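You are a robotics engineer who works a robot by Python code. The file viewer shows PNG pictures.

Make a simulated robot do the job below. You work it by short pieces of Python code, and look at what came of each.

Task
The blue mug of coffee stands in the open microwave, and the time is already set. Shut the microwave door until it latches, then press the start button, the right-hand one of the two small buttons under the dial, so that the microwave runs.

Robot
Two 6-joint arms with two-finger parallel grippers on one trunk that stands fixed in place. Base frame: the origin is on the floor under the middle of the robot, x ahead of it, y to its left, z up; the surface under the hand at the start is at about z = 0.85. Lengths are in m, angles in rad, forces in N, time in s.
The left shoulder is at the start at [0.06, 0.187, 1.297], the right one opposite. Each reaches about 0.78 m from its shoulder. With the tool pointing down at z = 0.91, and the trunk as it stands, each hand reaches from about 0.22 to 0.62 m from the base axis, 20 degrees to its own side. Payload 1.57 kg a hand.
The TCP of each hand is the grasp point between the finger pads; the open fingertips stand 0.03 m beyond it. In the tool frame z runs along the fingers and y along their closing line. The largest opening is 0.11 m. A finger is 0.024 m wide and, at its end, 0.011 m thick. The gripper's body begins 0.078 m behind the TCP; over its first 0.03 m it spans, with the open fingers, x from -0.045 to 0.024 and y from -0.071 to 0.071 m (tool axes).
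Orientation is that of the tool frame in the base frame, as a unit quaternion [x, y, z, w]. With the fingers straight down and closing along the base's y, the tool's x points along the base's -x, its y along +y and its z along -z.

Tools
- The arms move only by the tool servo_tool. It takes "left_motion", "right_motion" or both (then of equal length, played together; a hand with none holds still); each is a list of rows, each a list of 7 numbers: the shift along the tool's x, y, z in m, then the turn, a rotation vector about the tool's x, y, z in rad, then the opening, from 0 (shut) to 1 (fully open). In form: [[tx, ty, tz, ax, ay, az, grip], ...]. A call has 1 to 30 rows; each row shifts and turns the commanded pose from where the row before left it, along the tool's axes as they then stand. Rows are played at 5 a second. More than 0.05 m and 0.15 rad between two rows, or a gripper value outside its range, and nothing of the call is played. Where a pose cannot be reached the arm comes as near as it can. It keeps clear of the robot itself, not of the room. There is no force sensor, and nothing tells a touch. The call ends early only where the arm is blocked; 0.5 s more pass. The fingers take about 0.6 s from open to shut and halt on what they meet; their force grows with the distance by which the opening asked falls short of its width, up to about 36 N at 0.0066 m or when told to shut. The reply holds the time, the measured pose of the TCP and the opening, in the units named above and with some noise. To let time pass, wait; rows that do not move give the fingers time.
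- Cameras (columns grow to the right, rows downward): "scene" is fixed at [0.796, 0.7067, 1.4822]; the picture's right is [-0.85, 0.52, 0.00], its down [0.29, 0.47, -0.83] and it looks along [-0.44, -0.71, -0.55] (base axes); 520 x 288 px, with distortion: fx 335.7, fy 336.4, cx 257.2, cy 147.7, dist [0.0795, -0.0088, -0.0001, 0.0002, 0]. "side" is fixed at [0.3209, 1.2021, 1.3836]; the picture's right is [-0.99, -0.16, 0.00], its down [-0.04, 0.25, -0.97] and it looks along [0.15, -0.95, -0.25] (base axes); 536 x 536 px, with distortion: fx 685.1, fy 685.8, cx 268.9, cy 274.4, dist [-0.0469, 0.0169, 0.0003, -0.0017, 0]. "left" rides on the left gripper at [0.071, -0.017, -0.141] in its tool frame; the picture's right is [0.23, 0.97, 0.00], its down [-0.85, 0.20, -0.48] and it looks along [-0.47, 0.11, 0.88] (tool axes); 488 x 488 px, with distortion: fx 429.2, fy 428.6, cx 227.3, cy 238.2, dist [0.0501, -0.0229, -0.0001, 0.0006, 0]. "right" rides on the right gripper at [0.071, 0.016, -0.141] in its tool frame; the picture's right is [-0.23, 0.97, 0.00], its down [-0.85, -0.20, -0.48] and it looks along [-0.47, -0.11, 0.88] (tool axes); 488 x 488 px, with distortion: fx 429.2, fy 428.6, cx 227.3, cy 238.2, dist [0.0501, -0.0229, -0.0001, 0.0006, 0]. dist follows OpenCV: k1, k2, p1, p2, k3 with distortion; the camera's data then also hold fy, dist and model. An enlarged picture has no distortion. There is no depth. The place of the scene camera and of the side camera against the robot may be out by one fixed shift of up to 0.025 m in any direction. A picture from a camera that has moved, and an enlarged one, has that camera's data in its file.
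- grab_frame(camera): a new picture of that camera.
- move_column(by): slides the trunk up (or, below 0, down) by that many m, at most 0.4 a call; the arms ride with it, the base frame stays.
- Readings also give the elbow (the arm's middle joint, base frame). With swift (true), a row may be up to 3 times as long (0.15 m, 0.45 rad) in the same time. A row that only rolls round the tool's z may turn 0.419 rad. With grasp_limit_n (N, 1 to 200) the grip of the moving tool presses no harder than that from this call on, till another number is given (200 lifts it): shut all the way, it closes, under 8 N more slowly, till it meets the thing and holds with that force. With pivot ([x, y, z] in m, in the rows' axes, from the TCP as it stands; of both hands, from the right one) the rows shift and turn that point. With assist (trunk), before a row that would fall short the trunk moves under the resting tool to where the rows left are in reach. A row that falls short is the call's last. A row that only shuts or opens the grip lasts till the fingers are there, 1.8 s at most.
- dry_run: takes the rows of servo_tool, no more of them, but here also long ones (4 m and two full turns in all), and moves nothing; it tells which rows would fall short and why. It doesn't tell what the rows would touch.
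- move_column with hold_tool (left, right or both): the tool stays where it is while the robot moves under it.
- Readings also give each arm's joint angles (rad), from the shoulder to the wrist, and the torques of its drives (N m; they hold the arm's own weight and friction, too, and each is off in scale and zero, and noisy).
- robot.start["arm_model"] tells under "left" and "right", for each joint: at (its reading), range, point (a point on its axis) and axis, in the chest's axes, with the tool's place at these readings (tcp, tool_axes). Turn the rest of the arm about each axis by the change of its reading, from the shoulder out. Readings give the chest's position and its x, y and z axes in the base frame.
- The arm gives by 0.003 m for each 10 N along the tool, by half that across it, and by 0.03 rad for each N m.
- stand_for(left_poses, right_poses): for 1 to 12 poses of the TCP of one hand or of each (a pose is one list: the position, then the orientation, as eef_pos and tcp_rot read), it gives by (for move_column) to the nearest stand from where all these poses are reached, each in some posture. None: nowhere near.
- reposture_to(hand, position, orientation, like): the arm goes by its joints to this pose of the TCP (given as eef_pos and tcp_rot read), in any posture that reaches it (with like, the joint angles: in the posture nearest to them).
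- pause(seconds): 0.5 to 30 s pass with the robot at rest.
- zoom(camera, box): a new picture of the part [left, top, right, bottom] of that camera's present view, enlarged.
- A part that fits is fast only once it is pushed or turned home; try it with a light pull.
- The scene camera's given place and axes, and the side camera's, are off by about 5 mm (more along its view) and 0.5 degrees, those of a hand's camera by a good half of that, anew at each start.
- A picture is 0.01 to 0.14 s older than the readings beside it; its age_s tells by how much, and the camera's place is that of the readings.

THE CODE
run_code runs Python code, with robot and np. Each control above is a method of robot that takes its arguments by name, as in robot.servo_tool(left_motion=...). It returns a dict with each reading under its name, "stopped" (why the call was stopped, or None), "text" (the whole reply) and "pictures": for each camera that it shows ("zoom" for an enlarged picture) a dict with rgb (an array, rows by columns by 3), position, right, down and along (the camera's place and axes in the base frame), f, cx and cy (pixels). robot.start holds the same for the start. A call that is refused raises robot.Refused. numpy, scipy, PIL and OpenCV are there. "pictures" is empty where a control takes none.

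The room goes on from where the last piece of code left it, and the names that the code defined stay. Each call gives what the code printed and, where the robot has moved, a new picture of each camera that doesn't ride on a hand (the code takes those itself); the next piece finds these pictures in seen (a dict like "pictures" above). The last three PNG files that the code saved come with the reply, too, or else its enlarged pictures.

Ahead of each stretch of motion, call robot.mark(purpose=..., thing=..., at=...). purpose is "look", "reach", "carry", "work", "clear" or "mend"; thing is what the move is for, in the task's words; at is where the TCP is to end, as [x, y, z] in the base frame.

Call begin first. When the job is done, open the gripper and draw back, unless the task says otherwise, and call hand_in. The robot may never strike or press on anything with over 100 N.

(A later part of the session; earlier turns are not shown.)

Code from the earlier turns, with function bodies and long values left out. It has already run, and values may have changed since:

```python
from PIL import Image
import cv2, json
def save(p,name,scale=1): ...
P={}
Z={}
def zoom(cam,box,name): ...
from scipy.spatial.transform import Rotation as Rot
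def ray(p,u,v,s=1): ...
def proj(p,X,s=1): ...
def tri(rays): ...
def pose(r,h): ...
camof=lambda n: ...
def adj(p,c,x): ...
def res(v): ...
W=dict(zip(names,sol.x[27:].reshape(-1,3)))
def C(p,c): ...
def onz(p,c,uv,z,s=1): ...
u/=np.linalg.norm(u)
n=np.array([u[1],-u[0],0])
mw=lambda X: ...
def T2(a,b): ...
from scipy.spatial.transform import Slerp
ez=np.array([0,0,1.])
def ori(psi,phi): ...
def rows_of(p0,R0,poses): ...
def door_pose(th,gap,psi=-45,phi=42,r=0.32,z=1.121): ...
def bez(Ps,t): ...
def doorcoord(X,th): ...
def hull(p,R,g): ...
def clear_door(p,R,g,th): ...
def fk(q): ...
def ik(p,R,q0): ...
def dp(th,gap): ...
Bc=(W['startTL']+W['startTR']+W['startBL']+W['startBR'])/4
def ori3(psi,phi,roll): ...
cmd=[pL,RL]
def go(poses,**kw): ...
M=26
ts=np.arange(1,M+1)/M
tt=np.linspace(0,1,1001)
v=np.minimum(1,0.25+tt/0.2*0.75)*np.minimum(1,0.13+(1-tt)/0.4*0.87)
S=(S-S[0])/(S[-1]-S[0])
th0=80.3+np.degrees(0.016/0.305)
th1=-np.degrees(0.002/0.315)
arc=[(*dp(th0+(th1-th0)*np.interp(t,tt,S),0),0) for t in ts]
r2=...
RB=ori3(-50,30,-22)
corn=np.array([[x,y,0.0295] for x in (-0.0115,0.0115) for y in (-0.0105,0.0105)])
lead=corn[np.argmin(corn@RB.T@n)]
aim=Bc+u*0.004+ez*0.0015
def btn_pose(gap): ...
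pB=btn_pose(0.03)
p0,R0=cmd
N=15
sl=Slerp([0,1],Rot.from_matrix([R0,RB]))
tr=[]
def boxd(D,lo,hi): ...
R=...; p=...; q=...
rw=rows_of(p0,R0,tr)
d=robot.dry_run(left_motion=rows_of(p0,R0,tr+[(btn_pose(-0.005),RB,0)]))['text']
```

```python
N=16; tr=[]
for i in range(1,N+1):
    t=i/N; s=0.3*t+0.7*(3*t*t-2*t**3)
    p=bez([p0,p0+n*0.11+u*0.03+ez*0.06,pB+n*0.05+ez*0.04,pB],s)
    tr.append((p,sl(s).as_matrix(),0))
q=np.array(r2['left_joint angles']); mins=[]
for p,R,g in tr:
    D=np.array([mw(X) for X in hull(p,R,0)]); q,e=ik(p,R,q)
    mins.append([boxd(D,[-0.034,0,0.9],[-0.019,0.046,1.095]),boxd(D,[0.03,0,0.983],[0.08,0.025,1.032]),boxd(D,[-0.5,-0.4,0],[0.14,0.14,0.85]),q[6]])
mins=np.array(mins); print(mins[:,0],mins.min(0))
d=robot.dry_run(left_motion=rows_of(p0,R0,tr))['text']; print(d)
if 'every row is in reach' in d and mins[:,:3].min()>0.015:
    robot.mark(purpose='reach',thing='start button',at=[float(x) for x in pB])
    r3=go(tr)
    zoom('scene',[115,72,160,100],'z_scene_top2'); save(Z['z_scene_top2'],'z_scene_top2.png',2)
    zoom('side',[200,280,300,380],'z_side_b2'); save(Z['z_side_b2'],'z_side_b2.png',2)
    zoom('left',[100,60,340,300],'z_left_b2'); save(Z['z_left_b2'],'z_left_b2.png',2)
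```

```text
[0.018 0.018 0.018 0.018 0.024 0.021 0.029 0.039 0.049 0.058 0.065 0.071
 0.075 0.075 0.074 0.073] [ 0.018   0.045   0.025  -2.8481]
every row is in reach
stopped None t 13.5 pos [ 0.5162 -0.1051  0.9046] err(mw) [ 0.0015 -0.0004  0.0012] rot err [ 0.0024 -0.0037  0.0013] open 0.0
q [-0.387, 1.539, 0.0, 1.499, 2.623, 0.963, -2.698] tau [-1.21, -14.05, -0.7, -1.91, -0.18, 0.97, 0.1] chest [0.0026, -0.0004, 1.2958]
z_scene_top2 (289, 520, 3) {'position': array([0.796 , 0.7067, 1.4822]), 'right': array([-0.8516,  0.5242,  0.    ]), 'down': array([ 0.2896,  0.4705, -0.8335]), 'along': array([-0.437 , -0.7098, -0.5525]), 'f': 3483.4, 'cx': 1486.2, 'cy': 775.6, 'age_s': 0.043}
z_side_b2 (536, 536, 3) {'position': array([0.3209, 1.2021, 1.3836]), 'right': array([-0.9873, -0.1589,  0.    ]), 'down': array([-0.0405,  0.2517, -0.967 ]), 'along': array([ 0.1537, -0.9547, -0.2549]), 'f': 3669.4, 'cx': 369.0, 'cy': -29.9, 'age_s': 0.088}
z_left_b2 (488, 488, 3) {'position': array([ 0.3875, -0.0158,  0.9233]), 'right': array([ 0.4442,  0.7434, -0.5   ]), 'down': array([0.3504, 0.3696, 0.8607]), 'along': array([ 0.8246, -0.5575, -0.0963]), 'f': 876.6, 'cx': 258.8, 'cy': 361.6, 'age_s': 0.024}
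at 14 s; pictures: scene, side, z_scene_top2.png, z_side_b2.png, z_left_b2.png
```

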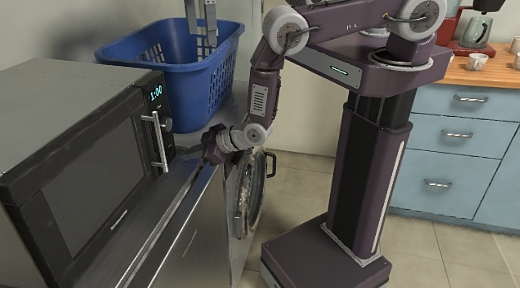

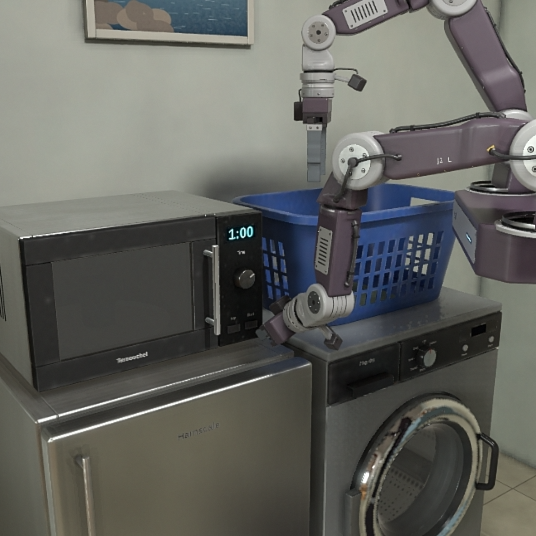

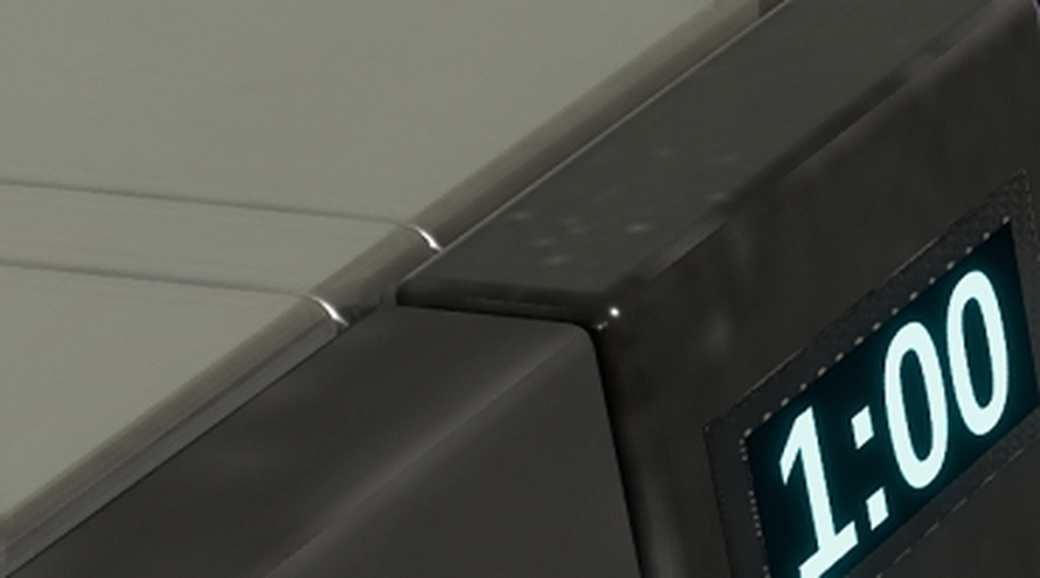

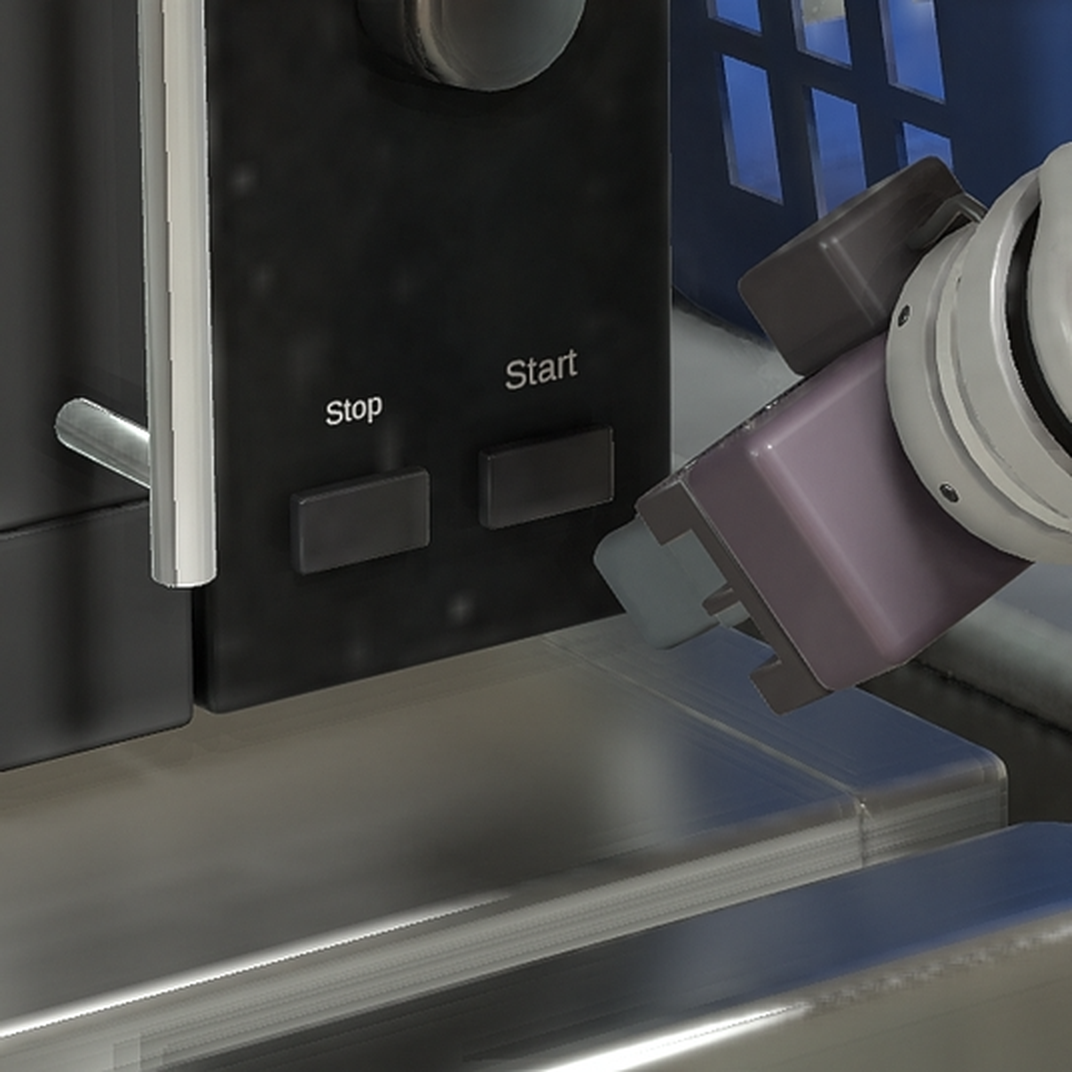

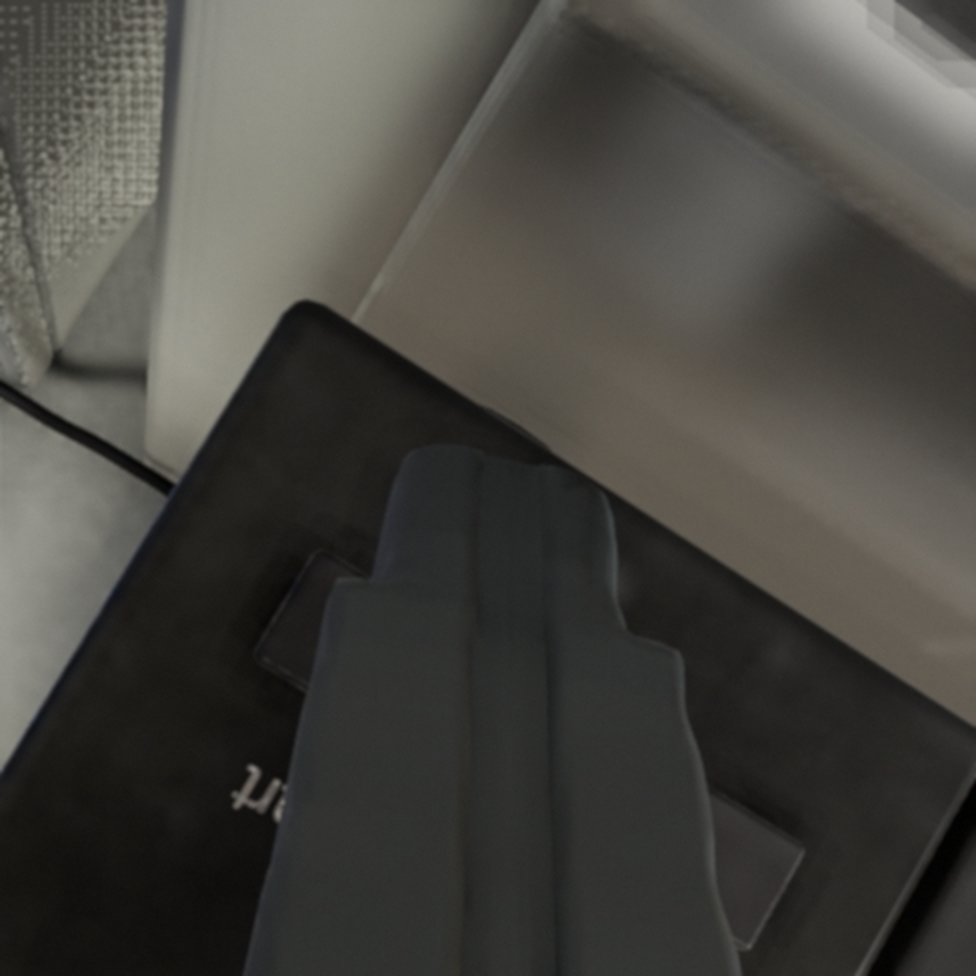

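```python
pz=Z['z_left_b2']
for k,uv in {'startTR':(255,657),'startBR':(318,548),'stopBL':(805,850),'stopTL':(748,950),'panBR':(300,297)}.items():
    o,d_=ray(pz,*uv,2); nn=mw(W[k])[1]+0.002; X=o+d_*(nn-mw(o)[1])/(d_@n)
    print(k,mw(X),mw(W[k]),mw(X)-mw(W[k]))
p,R=pose(r3,'left')
print([mw(p+R@c) for c in corn])
ps=C(Z['z_side_b2'],'side')
print([proj(ps,p+R@c,2) for c in corn],[proj(ps,p+R@c-n*0.03,2) for c in corn],proj(ps,Bc,2))
```

```text
startTR [0.0917 0.0066 0.9118] [0.0902 0.0046 0.9073] [0.0015 0.002  0.0046]
startBR [0.092  0.0069 0.8965] [0.0903 0.0049 0.8926] [0.0016 0.002  0.004 ]
stopBL [0.0185 0.0071 0.8969] [0.0171 0.0051 0.8924] [0.0014 0.002  0.0045]
stopTL [0.0184 0.0065 0.9118] [0.0177 0.0045 0.9073] [0.0007 0.002  0.0046]
panBR [0.1095 0.002  0.8704] [ 0.1072 -0.      0.8661] [0.0023 0.002  0.0043]
[array([0.0814, 0.0344, 0.9026]), array([0.0617, 0.0366, 0.8958]), array([0.0891, 0.0457, 0.8841]), array([0.0693, 0.0479, 0.8773])]
[array([663.3336, 499.3791]), array([586.5734, 555.8232]), array([729.1505, 597.3955]), array([652.9244, 654.5958])] [array([575.5809, 458.3114]), array([499.3932, 513.5191]), array([640.3541, 554.7533]), array([564.6837, 610.6931])] [553.5852 477.8277]
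at 14 s; pictures: none, as the robot has not moved
```

```python
for c in ([0.012,-0.011,0.03],[0.012,0,0.03],[0.012,0.011,0.03]): print(c,proj(pz,p+R@np.array(c),2))
zoom('scene',[150,125,220,170],'z_scene_b2'); pc=C(Z['z_scene_b2'],'scene')
im=np.array(Image.fromarray(Z['z_scene_b2']['rgb']).resize((1040,578),Image.LANCZOS))
for X in [p+R@c for c in corn]+[W[k] for k in ('startTL','startTR','startBL','startBR')]:
    cv2.circle(im,tuple(int(round(x)) for x in proj(pc,X,2)),4,(255,0,0),1)
Image.fromarray(im).save('ov.png')
```

```text
[0.012, -0.011, 0.03] [440.8265 419.0313]
[0.012, 0, 0.03] [546.5445 442.7552]
[0.012, 0.011, 0.03] [650.8628 466.165 ]
z_scene_b2 (289, 520, 3) {'position': array([0.796 , 0.7067, 1.4822]), 'right': array([-0.8516,  0.5242,  0.    ]), 'down': array([ 0.2896,  0.4705, -0.8335]), 'along': array([-0.437 , -0.7098, -0.5525]), 'f': 2160.6, 'cx': 722.0, 'cy': 145.6, 'age_s': 0.043}
at 14 s; pictures: z_scene_b2.png, ov.png
```

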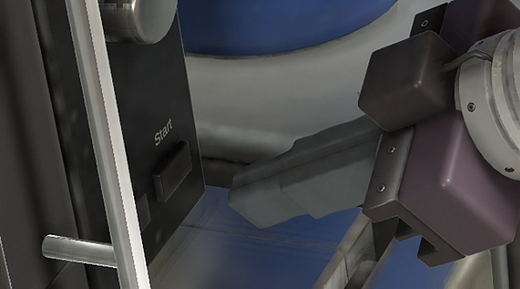

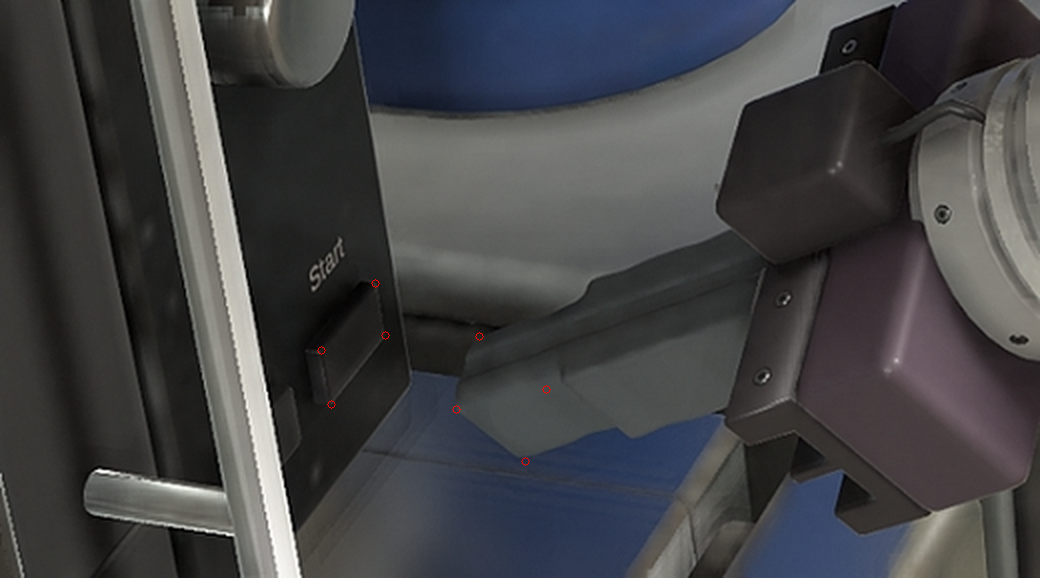

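```python
press=[(btn_pose(g),RB,0) for g in (0.022,0.013,0.006,0.001,-0.003,-0.0055)]
robot.mark(purpose='work',thing='start button',at=[float(x) for x in press[-1][0]])
r4=go(press)
zoom('scene',[150,125,220,170],'z_scene_b3'); save(Z['z_scene_b3'],'z_scene_b3.png',2)
zoom('side',[110,200,290,380],'z_side_b3'); save(Z['z_side_b3'],'z_side_b3.png',1.6)
```

```text
stopped None t 15.2 pos [ 0.5377 -0.1275  0.9037] err(mw) [0.0021 0.0041 0.0003] rot err [-0.      0.0028 -0.0021] open 0.0
q [-0.421, 1.571, 0.0, 1.339, 2.604, 0.841, -2.618] tau [-0.85, -17.71, -0.66, -4.79, 0.73, 1.42, 0.17] chest [-0.0004, 0.0006, 1.296]
z_scene_b3 (289, 520, 3) {'position': array([0.796 , 0.7067, 1.4822]), 'right': array([-0.8516,  0.5242,  0.    ]), 'down': array([ 0.2896,  0.4705, -0.8335]), 'along': array([-0.437 , -0.7098, -0.5525]), 'f': 2160.6, 'cx': 722.0, 'cy': 145.6, 'age_s': 0.092}
z_side_b3 (536, 536, 3) {'position': array([0.3209, 1.2021, 1.3836]), 'right': array([-0.9873, -0.1589,  0.    ]), 'down': array([-0.0405,  0.2517, -0.967 ]), 'along': array([ 0.1537, -0.9547, -0.2549]), 'f': 2035.9, 'cx': 473.1, 'cy': 221.5, 'age_s': 0.053}
at 16 s; pictures: scene, side, z_scene_b3.png, z_side_b3.png
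```

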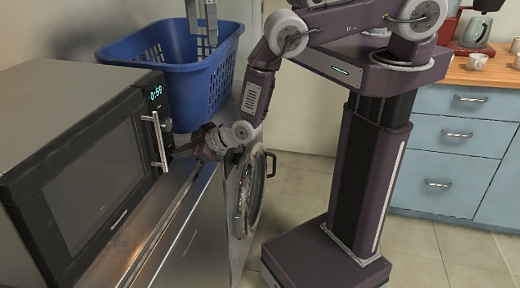

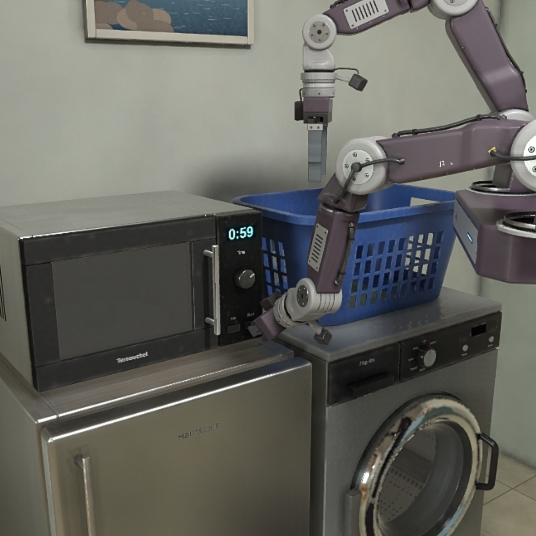

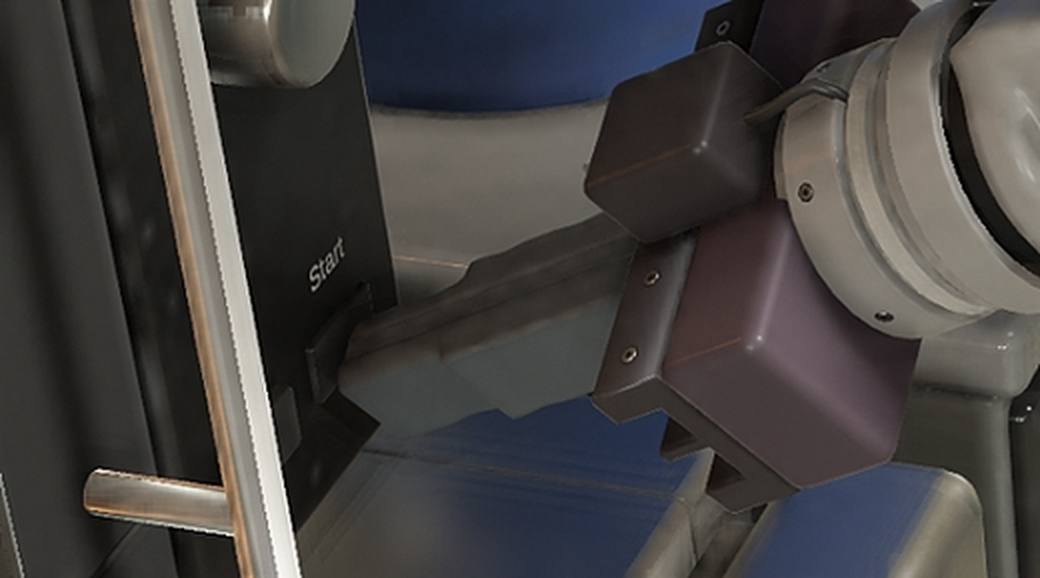

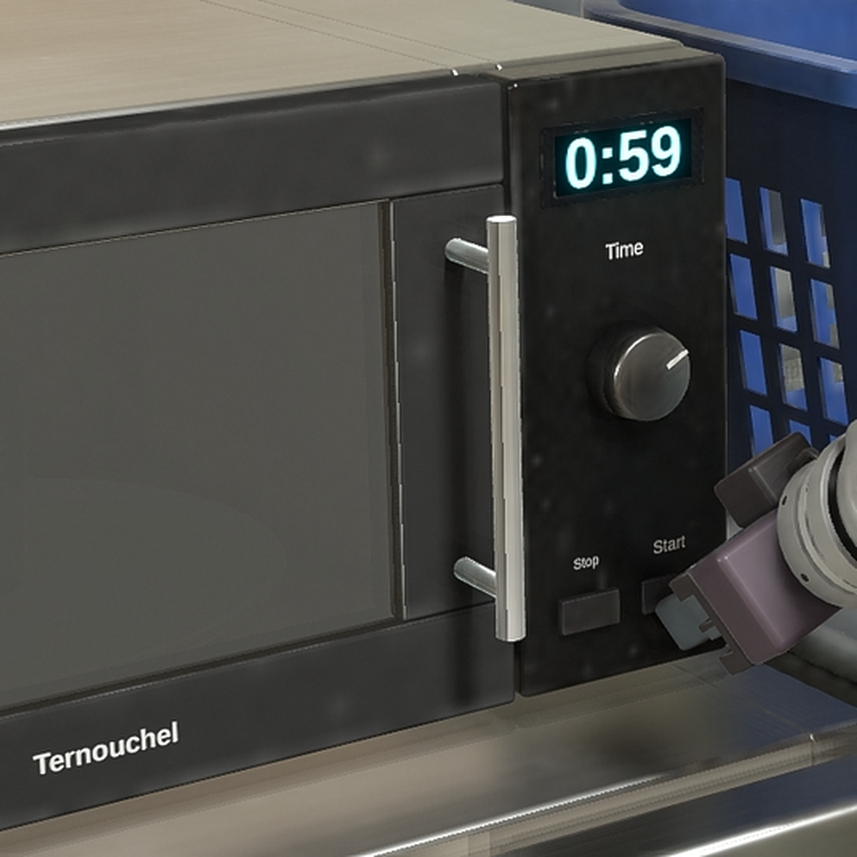

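```python
p0,R0=cmd; pE=p0+n*0.12+ez*0.06; N=8; back=[]
for i in range(1,N+1):
    t=i/N; s=0.4*t+0.6*(3*t*t-2*t**3)
    back.append((bez([p0,p0+n*0.06+ez*0.008,pE],s),RB,float(np.clip((i-3)/4,0,1))))
q=np.array(r4['left_joint angles'])
for p,R,g in back:
    D=np.array([mw(X) for X in hull(p,R,g)]); q,e=ik(p,R,q)
    print(mw(p),g,boxd(D,[-0.034,0,0.9],[-0.019,0.046,1.095]),boxd(D,[-0.5,-0.4,0],[0.14,0.14,0.85]),boxd(D,[0.18,-0.4,0.85],[0.7,0.11,1.15]),q[4:])
d=robot.dry_run(left_motion=rows_of(p0,R0,back))['text']; print(d)
if 'every row is in reach' in d:
    robot.mark(purpose='clear',thing='start button',at=[float(x) for x in pE])
    r5=go(back)
    zoom('side',[10,170,300,420],'z_side_end'); save(Z['z_side_end'],'z_side_end.png',1.6)
    zoom('scene',[0,60,220,260],'z_scene_end'); save(Z['z_scene_end'],'z_scene_end.png',2)
    P['left']=robot.grab_frame(camera='left')['pictures']['left']; save(P['left'],'left.png',1.5)
```

```text
[0.0716 0.0406 0.9049] 0.0 0.047 0.027 0.039 [ 2.6076  0.8592 -2.6325]
[0.0716 0.0548 0.9082] 0.0 0.062 0.03 0.043 [ 2.6154  0.9104 -2.6673]
[0.0716 0.0723 0.9139] 0.0 0.075 0.036 0.052 [ 2.6197  0.971  -2.7073]
[0.0716 0.0915 0.9224] 0.25 0.068 0.04 0.065 [ 2.6184  1.0339 -2.7486]
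[0.0716 0.1108 0.9331] 0.5 0.064 0.046 0.063 [ 2.6115  1.0927 -2.7883]
[0.0716 0.1283 0.9449] 0.75 0.069 0.053 0.053 [ 2.6006  1.1422 -2.8239]
[0.0716 0.1424 0.9558] 1.0 0.077 0.06 0.04 [ 2.5885  1.1789 -2.8523]
[0.0716 0.1515 0.9634] 1.0 0.085 0.067 0.043 [ 2.5791  1.2007 -2.8705]
every row is in reach
stopped None t 20.3 pos [ 0.4571 -0.0473  0.9671] err(mw) [ 0.0025 -0.0022  0.0037] rot err [-0.0011 -0.0004  0.002 ] open 0.11
q [-0.272, 1.299, 0.0, 2.033, 2.592, 1.208, -2.875] tau [-1.43, -12.13, -0.56, -0.73, -0.38, 0.96, 0.11] chest [0.0015, -0.0021, 1.2974]
z_side_end (536, 536, 3) {'position': array([0.3209, 1.2021, 1.3836]), 'right': array([-0.9873, -0.1589,  0.    ]), 'down': array([-0.0405,  0.2517, -0.967 ]), 'along': array([ 0.1537, -0.9547, -0.2549]), 'f': 1258.6, 'cx': 478.5, 'cy': 229.9, 'age_s': 0.041}
z_scene_end (289, 520, 3) {'position': array([0.796 , 0.7067, 1.4822]), 'right': array([-0.8516,  0.5242,  0.    ]), 'down': array([ 0.2896,  0.4705, -0.8335]), 'along': array([-0.437 , -0.7098, -0.5525]), 'f': 489.7, 'cx': 383.5, 'cy': 126.9, 'age_s': 0.079}
at 22 s; pictures: scene, side, z_side_end.png, z_scene_end.png, left.png
```

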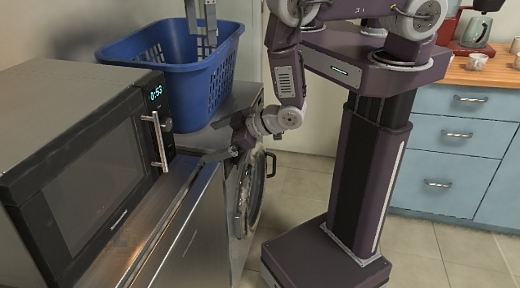

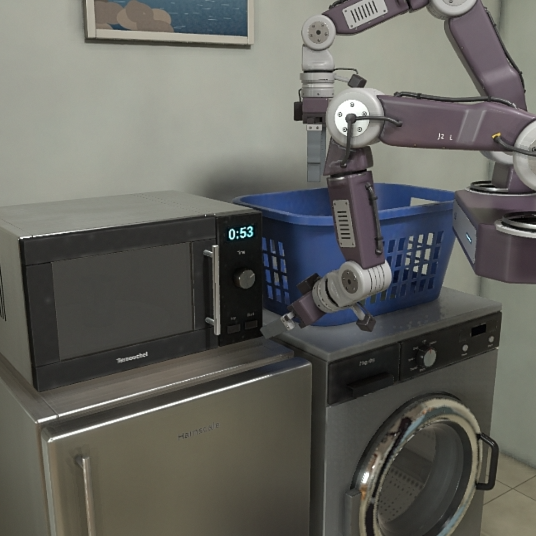

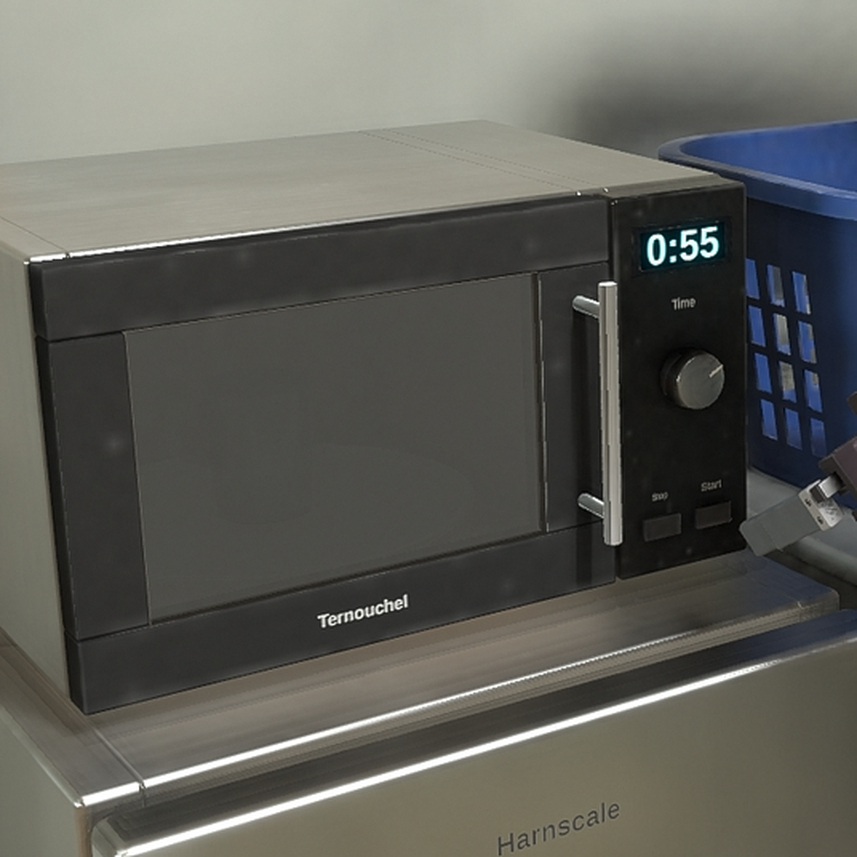

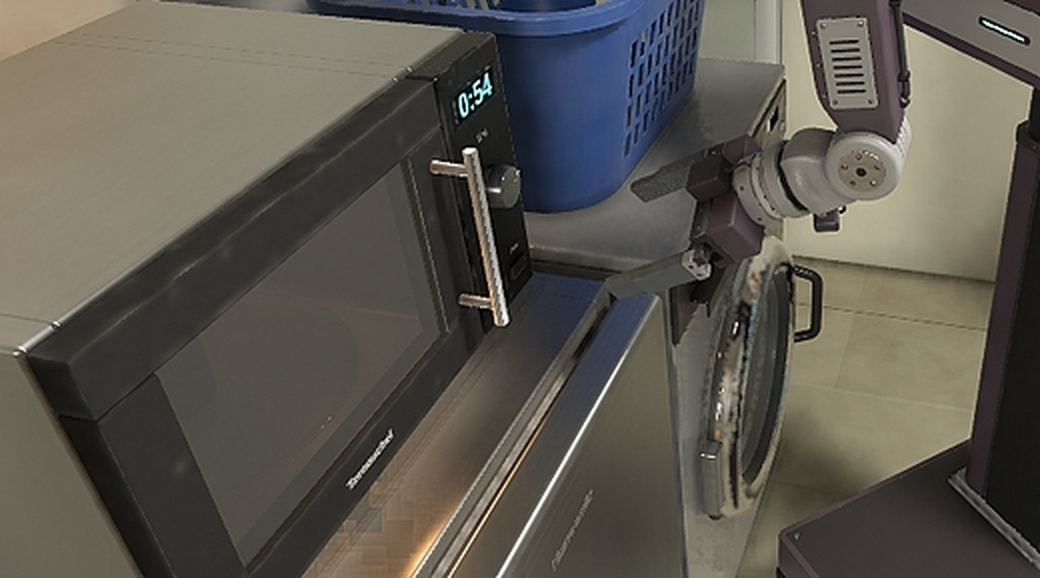

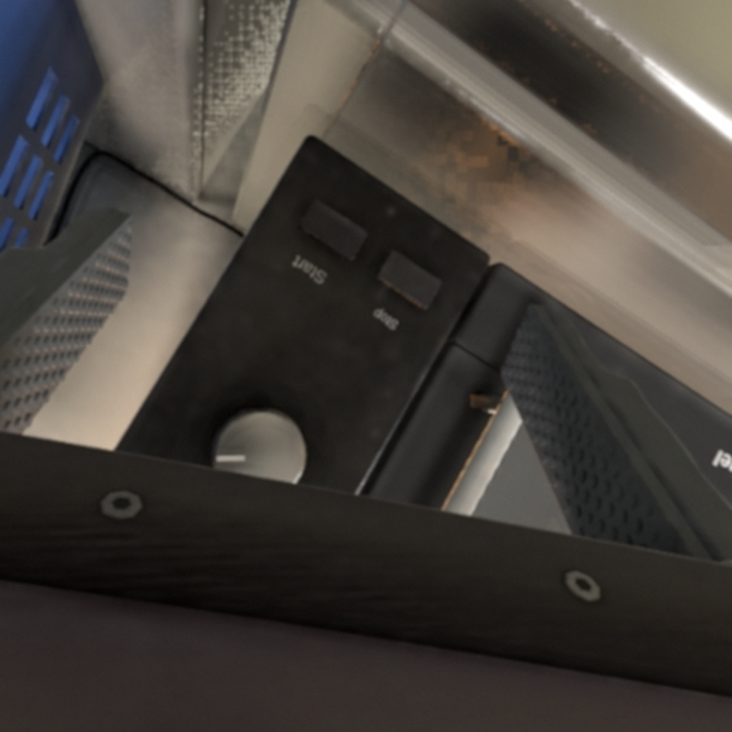

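Request:
hand_in()

```text
Handed in.
```

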